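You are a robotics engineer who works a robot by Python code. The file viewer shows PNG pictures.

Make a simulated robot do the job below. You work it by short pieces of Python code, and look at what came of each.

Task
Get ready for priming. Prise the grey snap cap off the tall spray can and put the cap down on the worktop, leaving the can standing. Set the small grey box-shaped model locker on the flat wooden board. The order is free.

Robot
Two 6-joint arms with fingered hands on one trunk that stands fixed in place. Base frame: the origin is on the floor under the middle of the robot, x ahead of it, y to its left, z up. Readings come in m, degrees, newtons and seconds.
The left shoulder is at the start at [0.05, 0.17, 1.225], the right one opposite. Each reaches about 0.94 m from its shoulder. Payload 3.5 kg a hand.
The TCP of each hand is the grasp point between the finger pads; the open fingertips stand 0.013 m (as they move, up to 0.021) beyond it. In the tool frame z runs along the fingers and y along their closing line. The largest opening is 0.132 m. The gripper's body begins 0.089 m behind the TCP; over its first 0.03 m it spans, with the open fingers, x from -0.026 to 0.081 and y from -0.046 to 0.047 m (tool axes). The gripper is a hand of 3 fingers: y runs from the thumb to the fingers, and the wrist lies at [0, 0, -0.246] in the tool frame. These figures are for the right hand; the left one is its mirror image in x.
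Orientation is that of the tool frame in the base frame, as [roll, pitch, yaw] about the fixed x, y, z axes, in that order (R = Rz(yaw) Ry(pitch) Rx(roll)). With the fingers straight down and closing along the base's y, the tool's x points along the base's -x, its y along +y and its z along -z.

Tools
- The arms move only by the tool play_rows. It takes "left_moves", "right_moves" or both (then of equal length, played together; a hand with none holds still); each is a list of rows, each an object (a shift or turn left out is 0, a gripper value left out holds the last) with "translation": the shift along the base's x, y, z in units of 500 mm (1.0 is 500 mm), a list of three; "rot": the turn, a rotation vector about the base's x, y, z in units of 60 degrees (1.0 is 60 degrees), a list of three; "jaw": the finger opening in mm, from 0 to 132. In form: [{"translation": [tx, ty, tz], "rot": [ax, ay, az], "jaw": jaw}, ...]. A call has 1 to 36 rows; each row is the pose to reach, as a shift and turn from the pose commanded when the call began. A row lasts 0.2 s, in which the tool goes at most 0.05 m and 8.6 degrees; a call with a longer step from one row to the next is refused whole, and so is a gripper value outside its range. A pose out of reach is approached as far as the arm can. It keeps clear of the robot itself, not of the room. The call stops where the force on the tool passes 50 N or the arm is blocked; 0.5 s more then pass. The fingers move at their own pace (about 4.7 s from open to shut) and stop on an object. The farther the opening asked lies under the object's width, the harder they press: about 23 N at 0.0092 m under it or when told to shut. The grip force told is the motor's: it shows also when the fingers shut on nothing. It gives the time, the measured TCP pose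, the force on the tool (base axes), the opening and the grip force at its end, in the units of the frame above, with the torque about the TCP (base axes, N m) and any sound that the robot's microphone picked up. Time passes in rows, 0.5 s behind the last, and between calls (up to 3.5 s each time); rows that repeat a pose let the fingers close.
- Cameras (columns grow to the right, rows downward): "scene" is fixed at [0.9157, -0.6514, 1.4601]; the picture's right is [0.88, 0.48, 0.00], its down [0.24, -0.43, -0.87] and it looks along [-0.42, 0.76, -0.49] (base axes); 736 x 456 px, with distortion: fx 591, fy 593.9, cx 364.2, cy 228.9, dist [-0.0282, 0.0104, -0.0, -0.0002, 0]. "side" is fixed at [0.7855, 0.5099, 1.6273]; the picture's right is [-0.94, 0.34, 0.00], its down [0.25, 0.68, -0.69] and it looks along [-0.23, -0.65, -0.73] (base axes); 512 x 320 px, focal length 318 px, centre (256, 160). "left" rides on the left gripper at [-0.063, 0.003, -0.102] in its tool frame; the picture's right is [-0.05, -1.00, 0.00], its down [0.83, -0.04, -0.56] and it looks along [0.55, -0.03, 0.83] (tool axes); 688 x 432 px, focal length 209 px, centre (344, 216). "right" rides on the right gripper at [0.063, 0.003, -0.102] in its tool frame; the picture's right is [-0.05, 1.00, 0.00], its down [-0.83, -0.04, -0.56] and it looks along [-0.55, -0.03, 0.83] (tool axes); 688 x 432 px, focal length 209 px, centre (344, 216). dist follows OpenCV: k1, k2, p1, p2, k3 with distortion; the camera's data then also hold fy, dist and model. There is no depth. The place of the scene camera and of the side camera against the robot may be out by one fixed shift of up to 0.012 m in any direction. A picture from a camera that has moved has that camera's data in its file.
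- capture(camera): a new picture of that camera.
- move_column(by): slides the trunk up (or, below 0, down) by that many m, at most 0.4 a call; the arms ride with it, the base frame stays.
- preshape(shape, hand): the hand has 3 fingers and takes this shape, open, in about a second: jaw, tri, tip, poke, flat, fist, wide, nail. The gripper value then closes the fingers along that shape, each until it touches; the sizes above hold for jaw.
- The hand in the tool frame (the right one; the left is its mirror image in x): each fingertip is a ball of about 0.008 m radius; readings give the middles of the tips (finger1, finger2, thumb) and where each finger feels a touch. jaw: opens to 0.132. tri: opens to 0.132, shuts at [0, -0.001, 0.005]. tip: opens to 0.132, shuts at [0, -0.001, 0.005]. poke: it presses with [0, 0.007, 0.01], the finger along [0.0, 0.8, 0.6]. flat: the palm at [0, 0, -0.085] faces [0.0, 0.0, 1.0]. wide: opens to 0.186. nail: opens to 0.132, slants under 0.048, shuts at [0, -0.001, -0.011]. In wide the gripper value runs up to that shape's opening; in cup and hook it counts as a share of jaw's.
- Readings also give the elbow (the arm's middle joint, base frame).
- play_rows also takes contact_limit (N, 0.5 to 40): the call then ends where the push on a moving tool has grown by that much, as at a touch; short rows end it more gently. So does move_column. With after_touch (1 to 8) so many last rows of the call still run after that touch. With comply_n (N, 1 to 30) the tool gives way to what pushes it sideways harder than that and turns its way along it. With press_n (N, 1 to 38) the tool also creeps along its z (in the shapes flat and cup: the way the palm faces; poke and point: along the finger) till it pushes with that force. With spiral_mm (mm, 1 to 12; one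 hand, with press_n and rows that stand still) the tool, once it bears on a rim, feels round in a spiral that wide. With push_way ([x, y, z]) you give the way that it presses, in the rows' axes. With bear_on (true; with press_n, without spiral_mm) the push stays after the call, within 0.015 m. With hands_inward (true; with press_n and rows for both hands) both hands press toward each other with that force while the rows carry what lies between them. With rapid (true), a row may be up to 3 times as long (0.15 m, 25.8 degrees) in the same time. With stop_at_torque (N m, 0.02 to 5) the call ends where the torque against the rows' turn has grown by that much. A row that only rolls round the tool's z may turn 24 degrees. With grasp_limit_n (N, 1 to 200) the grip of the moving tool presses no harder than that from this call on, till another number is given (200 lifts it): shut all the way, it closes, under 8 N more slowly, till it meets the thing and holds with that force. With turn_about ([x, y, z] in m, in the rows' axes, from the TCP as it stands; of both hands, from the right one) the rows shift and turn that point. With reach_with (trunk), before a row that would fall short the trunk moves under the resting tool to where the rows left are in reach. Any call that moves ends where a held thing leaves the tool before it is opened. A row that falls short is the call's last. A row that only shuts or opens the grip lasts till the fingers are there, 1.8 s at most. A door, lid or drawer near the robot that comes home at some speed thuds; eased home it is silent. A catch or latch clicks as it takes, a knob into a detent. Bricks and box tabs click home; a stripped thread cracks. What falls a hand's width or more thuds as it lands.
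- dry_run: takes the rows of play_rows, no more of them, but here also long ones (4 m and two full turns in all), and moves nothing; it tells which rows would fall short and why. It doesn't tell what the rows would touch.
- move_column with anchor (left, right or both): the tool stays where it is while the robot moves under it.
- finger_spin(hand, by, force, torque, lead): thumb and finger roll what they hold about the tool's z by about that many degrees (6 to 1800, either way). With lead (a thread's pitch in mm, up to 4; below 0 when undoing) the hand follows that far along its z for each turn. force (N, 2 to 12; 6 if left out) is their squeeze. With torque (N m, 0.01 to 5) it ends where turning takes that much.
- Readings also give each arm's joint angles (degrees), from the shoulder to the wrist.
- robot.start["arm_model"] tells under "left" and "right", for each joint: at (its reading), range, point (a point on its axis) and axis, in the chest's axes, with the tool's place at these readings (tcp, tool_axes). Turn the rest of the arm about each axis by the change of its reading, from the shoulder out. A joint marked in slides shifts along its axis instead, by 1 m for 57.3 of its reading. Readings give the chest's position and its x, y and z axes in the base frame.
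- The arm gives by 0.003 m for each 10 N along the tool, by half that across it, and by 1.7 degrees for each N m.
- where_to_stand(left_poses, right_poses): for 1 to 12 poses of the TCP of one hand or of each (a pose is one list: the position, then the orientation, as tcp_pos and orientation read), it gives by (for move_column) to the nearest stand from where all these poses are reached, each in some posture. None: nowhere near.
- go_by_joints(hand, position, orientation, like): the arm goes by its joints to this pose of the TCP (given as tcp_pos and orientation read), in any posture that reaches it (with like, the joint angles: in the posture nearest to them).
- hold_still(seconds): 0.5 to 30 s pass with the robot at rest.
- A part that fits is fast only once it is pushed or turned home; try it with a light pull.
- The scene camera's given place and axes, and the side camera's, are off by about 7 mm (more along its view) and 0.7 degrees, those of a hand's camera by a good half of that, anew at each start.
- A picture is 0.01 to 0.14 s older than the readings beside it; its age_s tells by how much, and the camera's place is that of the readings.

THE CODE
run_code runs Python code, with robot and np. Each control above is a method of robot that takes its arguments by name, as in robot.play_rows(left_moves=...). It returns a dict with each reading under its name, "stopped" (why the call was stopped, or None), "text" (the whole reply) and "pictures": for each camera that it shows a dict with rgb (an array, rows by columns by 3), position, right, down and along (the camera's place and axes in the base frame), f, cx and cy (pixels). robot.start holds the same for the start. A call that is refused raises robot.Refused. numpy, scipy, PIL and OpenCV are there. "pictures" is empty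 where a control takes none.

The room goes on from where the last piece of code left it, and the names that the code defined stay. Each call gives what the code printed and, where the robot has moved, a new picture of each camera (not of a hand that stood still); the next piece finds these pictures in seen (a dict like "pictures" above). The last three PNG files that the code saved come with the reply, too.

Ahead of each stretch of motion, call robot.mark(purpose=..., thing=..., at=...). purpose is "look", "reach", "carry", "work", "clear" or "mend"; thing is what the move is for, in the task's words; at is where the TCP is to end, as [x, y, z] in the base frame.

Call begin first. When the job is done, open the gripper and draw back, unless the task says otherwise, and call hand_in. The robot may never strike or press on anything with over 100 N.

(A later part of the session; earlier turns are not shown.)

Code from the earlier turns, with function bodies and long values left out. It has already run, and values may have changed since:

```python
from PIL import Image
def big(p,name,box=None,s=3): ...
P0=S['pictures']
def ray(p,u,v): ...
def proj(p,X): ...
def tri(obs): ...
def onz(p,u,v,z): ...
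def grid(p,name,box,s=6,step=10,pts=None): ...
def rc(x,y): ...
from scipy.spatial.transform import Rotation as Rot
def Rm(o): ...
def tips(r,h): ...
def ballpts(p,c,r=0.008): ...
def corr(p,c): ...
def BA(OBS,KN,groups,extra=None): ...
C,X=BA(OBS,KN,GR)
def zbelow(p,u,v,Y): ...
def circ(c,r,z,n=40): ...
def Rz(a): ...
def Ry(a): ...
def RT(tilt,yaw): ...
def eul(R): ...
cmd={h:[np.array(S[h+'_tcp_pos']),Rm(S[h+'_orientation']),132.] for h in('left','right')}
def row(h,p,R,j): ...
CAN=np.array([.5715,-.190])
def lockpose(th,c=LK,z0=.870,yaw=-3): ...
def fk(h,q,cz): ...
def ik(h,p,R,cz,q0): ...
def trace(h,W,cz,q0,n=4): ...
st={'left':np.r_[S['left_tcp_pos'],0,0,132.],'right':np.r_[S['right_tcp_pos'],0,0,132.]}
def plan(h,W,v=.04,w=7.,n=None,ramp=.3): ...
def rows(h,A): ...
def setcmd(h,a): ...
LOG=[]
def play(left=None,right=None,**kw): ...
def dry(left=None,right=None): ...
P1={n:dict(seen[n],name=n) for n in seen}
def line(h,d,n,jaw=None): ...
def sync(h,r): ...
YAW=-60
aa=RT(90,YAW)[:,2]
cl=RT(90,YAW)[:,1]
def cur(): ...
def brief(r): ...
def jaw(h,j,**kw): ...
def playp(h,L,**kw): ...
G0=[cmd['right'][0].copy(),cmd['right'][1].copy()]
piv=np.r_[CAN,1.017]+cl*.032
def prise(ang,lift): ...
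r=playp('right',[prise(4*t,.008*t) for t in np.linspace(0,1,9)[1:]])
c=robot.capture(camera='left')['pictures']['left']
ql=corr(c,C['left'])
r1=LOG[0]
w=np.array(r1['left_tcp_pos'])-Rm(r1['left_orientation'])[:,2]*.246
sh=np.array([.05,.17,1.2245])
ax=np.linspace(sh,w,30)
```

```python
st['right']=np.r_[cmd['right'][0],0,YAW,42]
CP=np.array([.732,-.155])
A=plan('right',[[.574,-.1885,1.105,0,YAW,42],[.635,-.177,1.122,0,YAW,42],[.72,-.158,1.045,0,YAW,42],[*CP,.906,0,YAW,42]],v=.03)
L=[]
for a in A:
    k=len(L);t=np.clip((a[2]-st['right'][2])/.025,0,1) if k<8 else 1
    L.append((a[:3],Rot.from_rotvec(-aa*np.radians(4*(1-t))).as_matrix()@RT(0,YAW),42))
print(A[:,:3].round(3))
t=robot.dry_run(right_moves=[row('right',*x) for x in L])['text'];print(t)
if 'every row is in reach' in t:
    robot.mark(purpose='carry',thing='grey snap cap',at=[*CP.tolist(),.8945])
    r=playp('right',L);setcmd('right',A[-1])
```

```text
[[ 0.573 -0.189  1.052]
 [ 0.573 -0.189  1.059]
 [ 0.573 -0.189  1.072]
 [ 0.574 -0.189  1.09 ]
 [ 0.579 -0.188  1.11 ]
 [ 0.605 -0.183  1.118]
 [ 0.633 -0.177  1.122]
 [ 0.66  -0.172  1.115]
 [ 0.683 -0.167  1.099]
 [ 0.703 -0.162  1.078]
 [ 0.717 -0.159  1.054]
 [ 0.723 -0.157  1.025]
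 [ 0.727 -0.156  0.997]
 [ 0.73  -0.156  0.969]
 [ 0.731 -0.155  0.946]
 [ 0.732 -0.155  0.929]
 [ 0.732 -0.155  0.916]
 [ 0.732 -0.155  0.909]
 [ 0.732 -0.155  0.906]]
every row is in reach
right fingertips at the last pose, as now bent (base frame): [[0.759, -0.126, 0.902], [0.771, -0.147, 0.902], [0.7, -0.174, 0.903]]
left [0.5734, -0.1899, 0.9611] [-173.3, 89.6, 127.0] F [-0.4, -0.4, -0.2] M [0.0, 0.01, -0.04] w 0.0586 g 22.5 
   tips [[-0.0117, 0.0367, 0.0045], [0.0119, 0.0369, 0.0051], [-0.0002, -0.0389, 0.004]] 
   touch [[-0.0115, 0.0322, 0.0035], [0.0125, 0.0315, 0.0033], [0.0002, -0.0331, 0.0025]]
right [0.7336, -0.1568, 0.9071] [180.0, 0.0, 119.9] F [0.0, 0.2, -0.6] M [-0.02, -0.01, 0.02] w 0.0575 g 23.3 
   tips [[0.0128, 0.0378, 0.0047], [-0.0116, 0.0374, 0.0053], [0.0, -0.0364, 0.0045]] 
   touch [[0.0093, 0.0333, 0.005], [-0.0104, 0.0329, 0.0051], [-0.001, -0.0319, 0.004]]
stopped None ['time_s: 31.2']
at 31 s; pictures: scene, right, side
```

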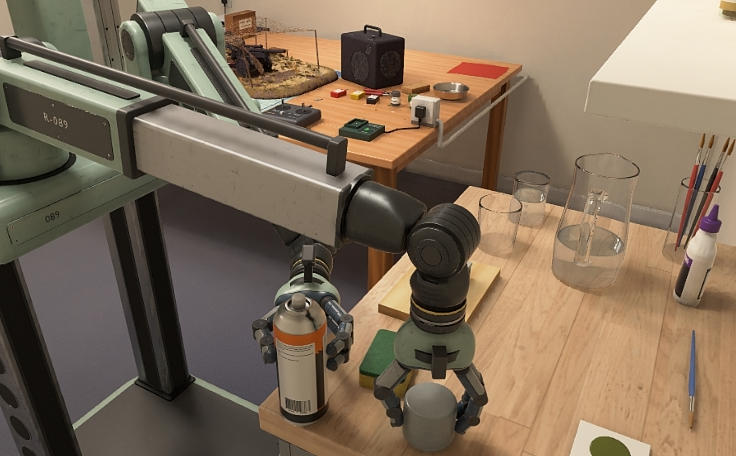

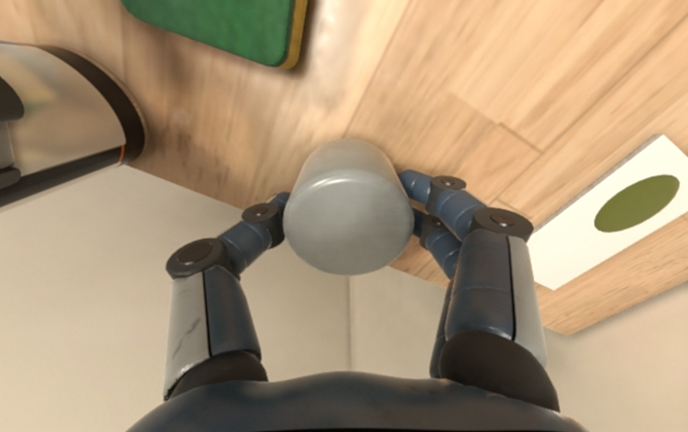

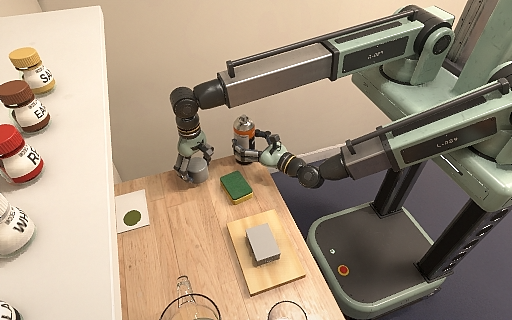

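```python
r=play(right=line('right',[0,0,-.018],8),contact_limit=3)
if r['stopped']:setcmd('right',[*CP,r['right_tcp_pos'][2],0,YAW,42])
```

```text
time_s: 33.5
left_tcp_pos: [0.5734, -0.1899, 0.9611]
left_orientation: [-173.9, 89.7, 126.3]
left_force: [-0.8, -0.8, -0.3]
left_moment: [0.01, 0.0, 0.02]
left_grip_width: 0.0586
left_grip_force: 22.7
left_shape: jaw
left_fingertips: [[-0.0117, 0.0367, 0.0045], [0.0119, 0.0369, 0.0051], [-0.0002, -0.0389, 0.004]]
left_touch: [[-0.0122, 0.0327, 0.0028], [0.0122, 0.0317, 0.0029], [0.0001, -0.0331, 0.0031]]
left_joint angles: [-20.1, 58.2, 0.0, 4.5, 122.2, -48.9, -44.0]
left_elbow: [0.368, 0.0529, 1.0159]
right_tcp_pos: [0.7329, -0.1557, 0.8927]
right_orientation: [-179.9, 0.0, 119.9]
right_force: [0.7, 0.6, 0.6]
right_moment: [0.0, 0.02, 0.01]
right_grip_width: 0.0575
right_grip_force: 22.6
right_shape: jaw
right_fingertips: [[0.0128, 0.0378, 0.0047], [-0.0116, 0.0374, 0.0053], [0.0, -0.0364, 0.0045]]
right_touch: [[0.0099, 0.0335, 0.0037], [-0.0103, 0.0327, 0.0048], [-0.0008, -0.031, 0.0038]]
right_joint angles: [-1.2, 83.0, 0.0, 15.3, 0.0, -83.0, -28.7]
right_elbow: [0.6331, -0.1596, 1.1514]
right joints allow a turn about the tool's z of: [200.0, -140.0]
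trunk travel left (down, up): [-0.71, 0.0]
chest position: [0.0003, -0.0004, 1.2237]
chest axes: [[1.0, 0.0, -0.0002], [0.0, 1.0, 0.0002], [0.0002, -0.0002, 1.0]]
stopped in row 8 (right hand): the force on the tool changed by as much as was asked; the commanded pose now lies on the row's line, as far along as the tool got
at 33 s; pictures: scene, right, side
```

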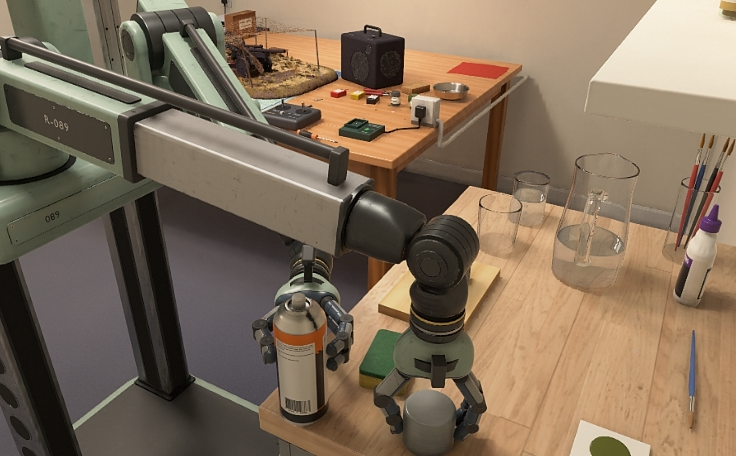

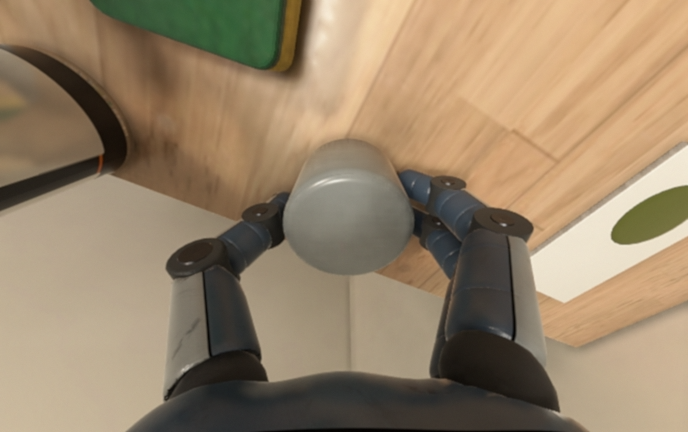

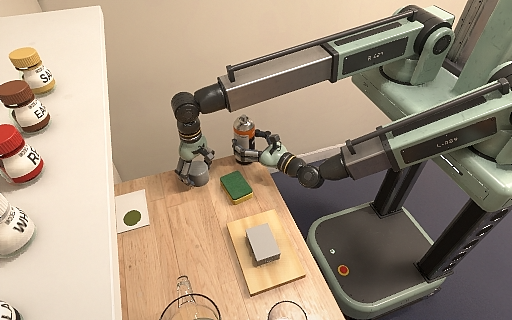

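```python
robot.mark(purpose='clear',thing='grey snap cap and tall spray can',at=[.71,-.165,1.1])
r=robot.play_rows(left_moves=[{'jaw':92}],right_moves=[{'jaw':88}]);brief(r)
setcmd('left',np.r_[st['left'][:5],92]);setcmd('right',np.r_[st['right'][:5],88])
A=plan('left',[[*(st['left'][:3]-aa*.06),90,YAW,100],[*(st['left'][:3]-aa*.135+cl*.012),90,YAW,104]],n=10)
B=plan('right',[[*CP,.97,0,YAW,94],[.71,-.165,1.10,0,YAW,100]],n=10)
dry(left=A,right=B)
```

```text
left [0.5726, -0.1906, 0.9599] [-171.2, 89.7, 129.0] F [0.1, 0.6, -0.9] M [0.0, 0.0, -0.04] w 0.0904 g 0.1 
   tips [[-0.0116, 0.0537, 0.0057], [0.012, 0.0545, 0.0044], [-0.0001, -0.0566, 0.0041]] 
   touch None
right [0.733, -0.1558, 0.8926] [-179.9, 0.0, 119.9] F [0.1, 0.3, -0.1] M [0.0, -0.05, 0.0] w 0.0858 g 0.2 
   tips [[0.0117, 0.0515, 0.0052], [-0.0115, 0.0519, 0.0043], [-0.0004, -0.0535, 0.0049]] 
   touch None
stopped None ['time_s: 34.8']
every row is in reach
left fingertips at the last pose, as now bent (base frame): [[0.564, -0.044, 0.972], [0.565, -0.043, 0.948], [0.469, -0.098, 0.96]]
right fingertips at the last pose, as now bent (base frame): [[0.749, -0.129, 1.096], [0.761, -0.15, 1.096], [0.664, -0.192, 1.097]]
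at 35 s; pictures: scene, right, left, side
```

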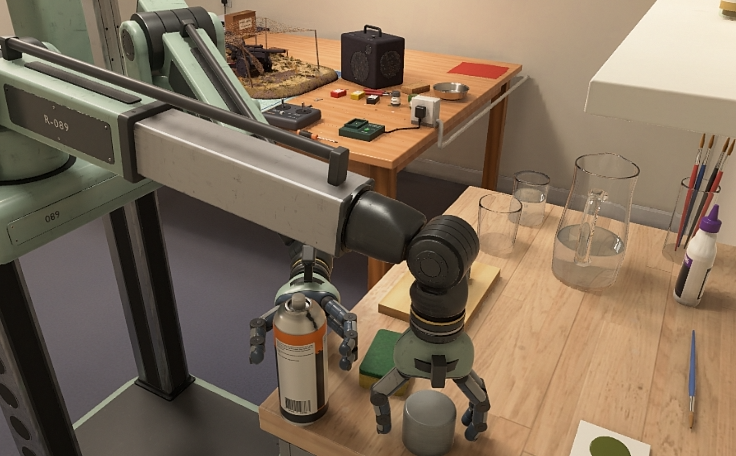

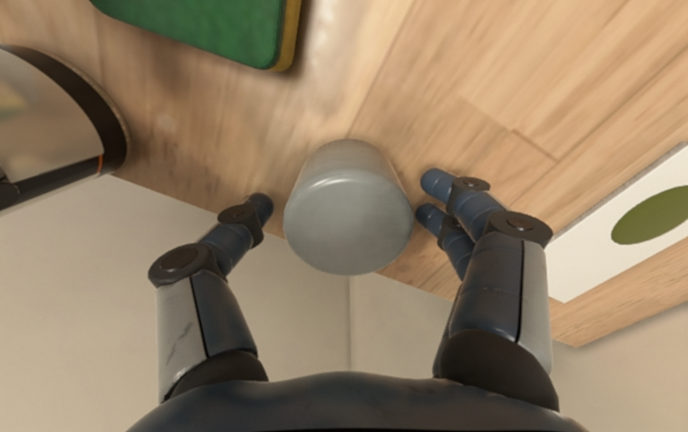

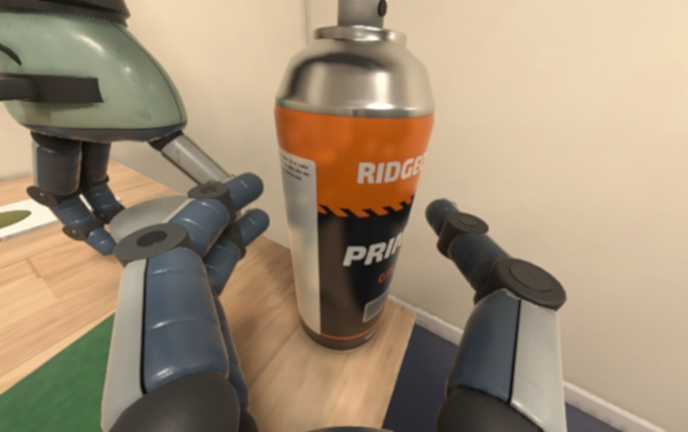

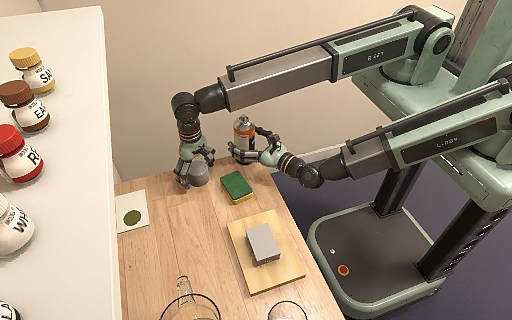

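```python
r=robot.play_rows(left_moves=rows('left',A),right_moves=rows('right',B));brief(r)
setcmd('left',A[-1]);setcmd('right',B[-1])
c=robot.capture(camera='scene')['pictures']['scene']
im=np.vstack([P0['scene']['rgb'][140:,240:],c['rgb'][140:,240:]])
Image.fromarray(im).resize((im.shape[1]*2,im.shape[0]*2),Image.BICUBIC).save('a.png')
```

```text
left [0.5171, -0.0669, 0.9591] [-170.3, 89.8, 129.9] F [0.3, 0.5, 0.3] M [0.0, 0.0, -0.02] w 0.1028 g 0.0 
   tips [[-0.0125, 0.0592, 0.0048], [0.0125, 0.0588, 0.005], [-0.0002, -0.0608, 0.0037]] 
   touch None
right [0.71, -0.1648, 1.1006] [180.0, 0.0, 119.9] F [0.6, -0.7, 0.1] M [-0.03, -0.05, 0.02] w 0.1001 g 0.1 
   tips [[0.0118, 0.058, 0.0053], [-0.0117, 0.0575, 0.0067], [0.0002, -0.0585, 0.0041]] 
   touch None
stopped None ['time_s: 37.4']
at 37 s; pictures: scene, right, left, side, a.png
```

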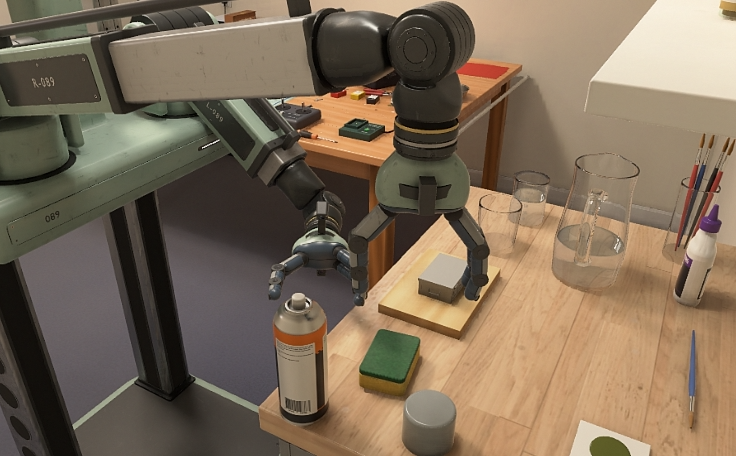

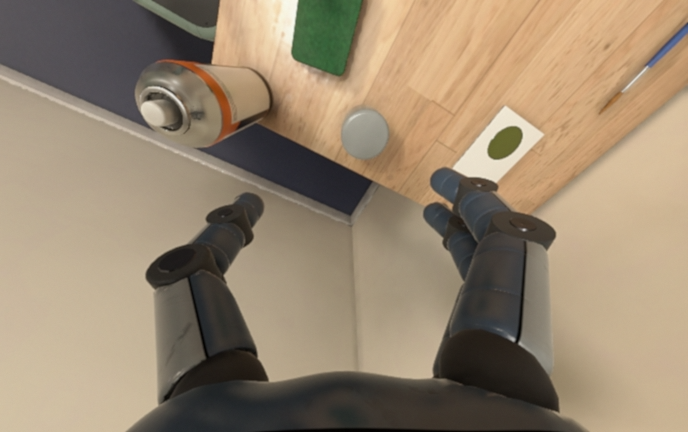

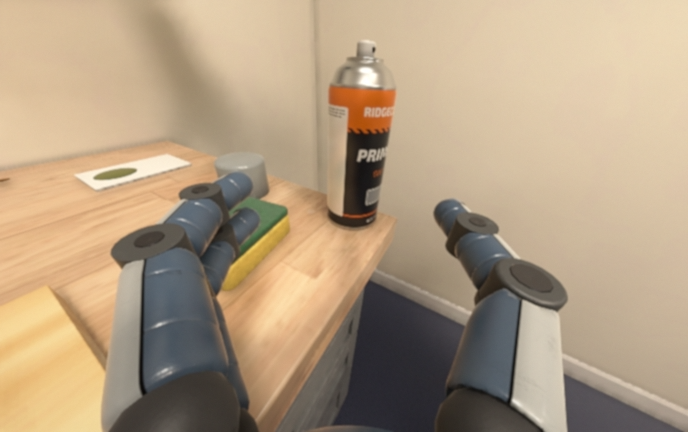

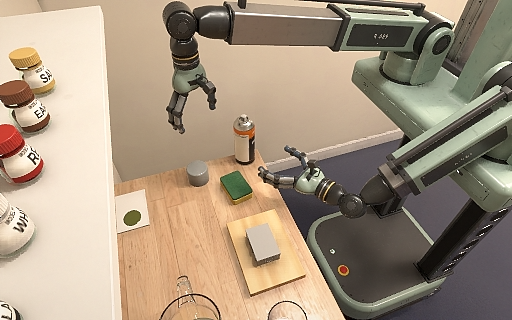

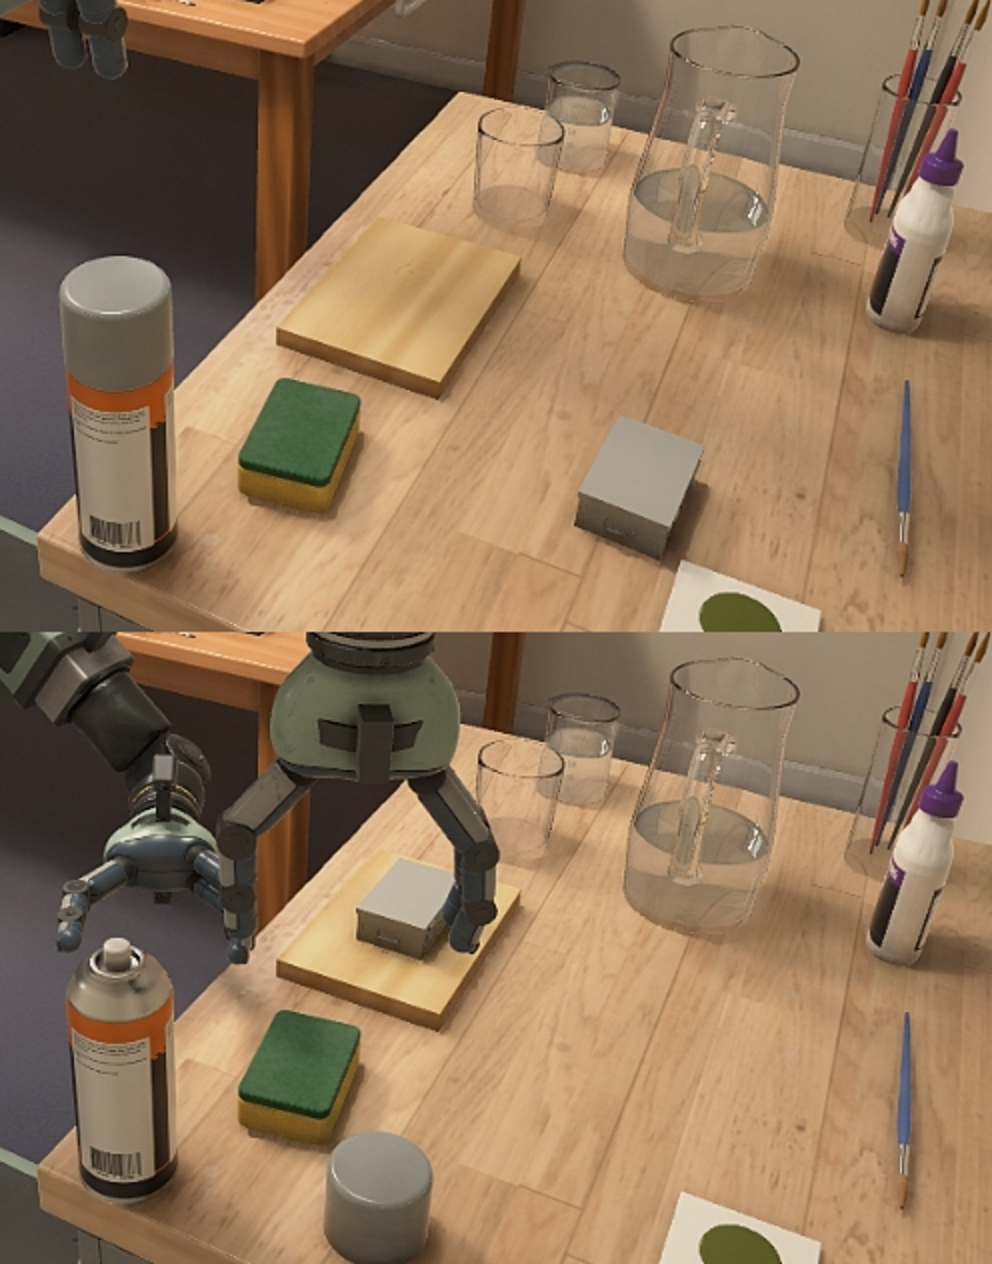

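Request:
hand_in()

```text
Handed in.
```

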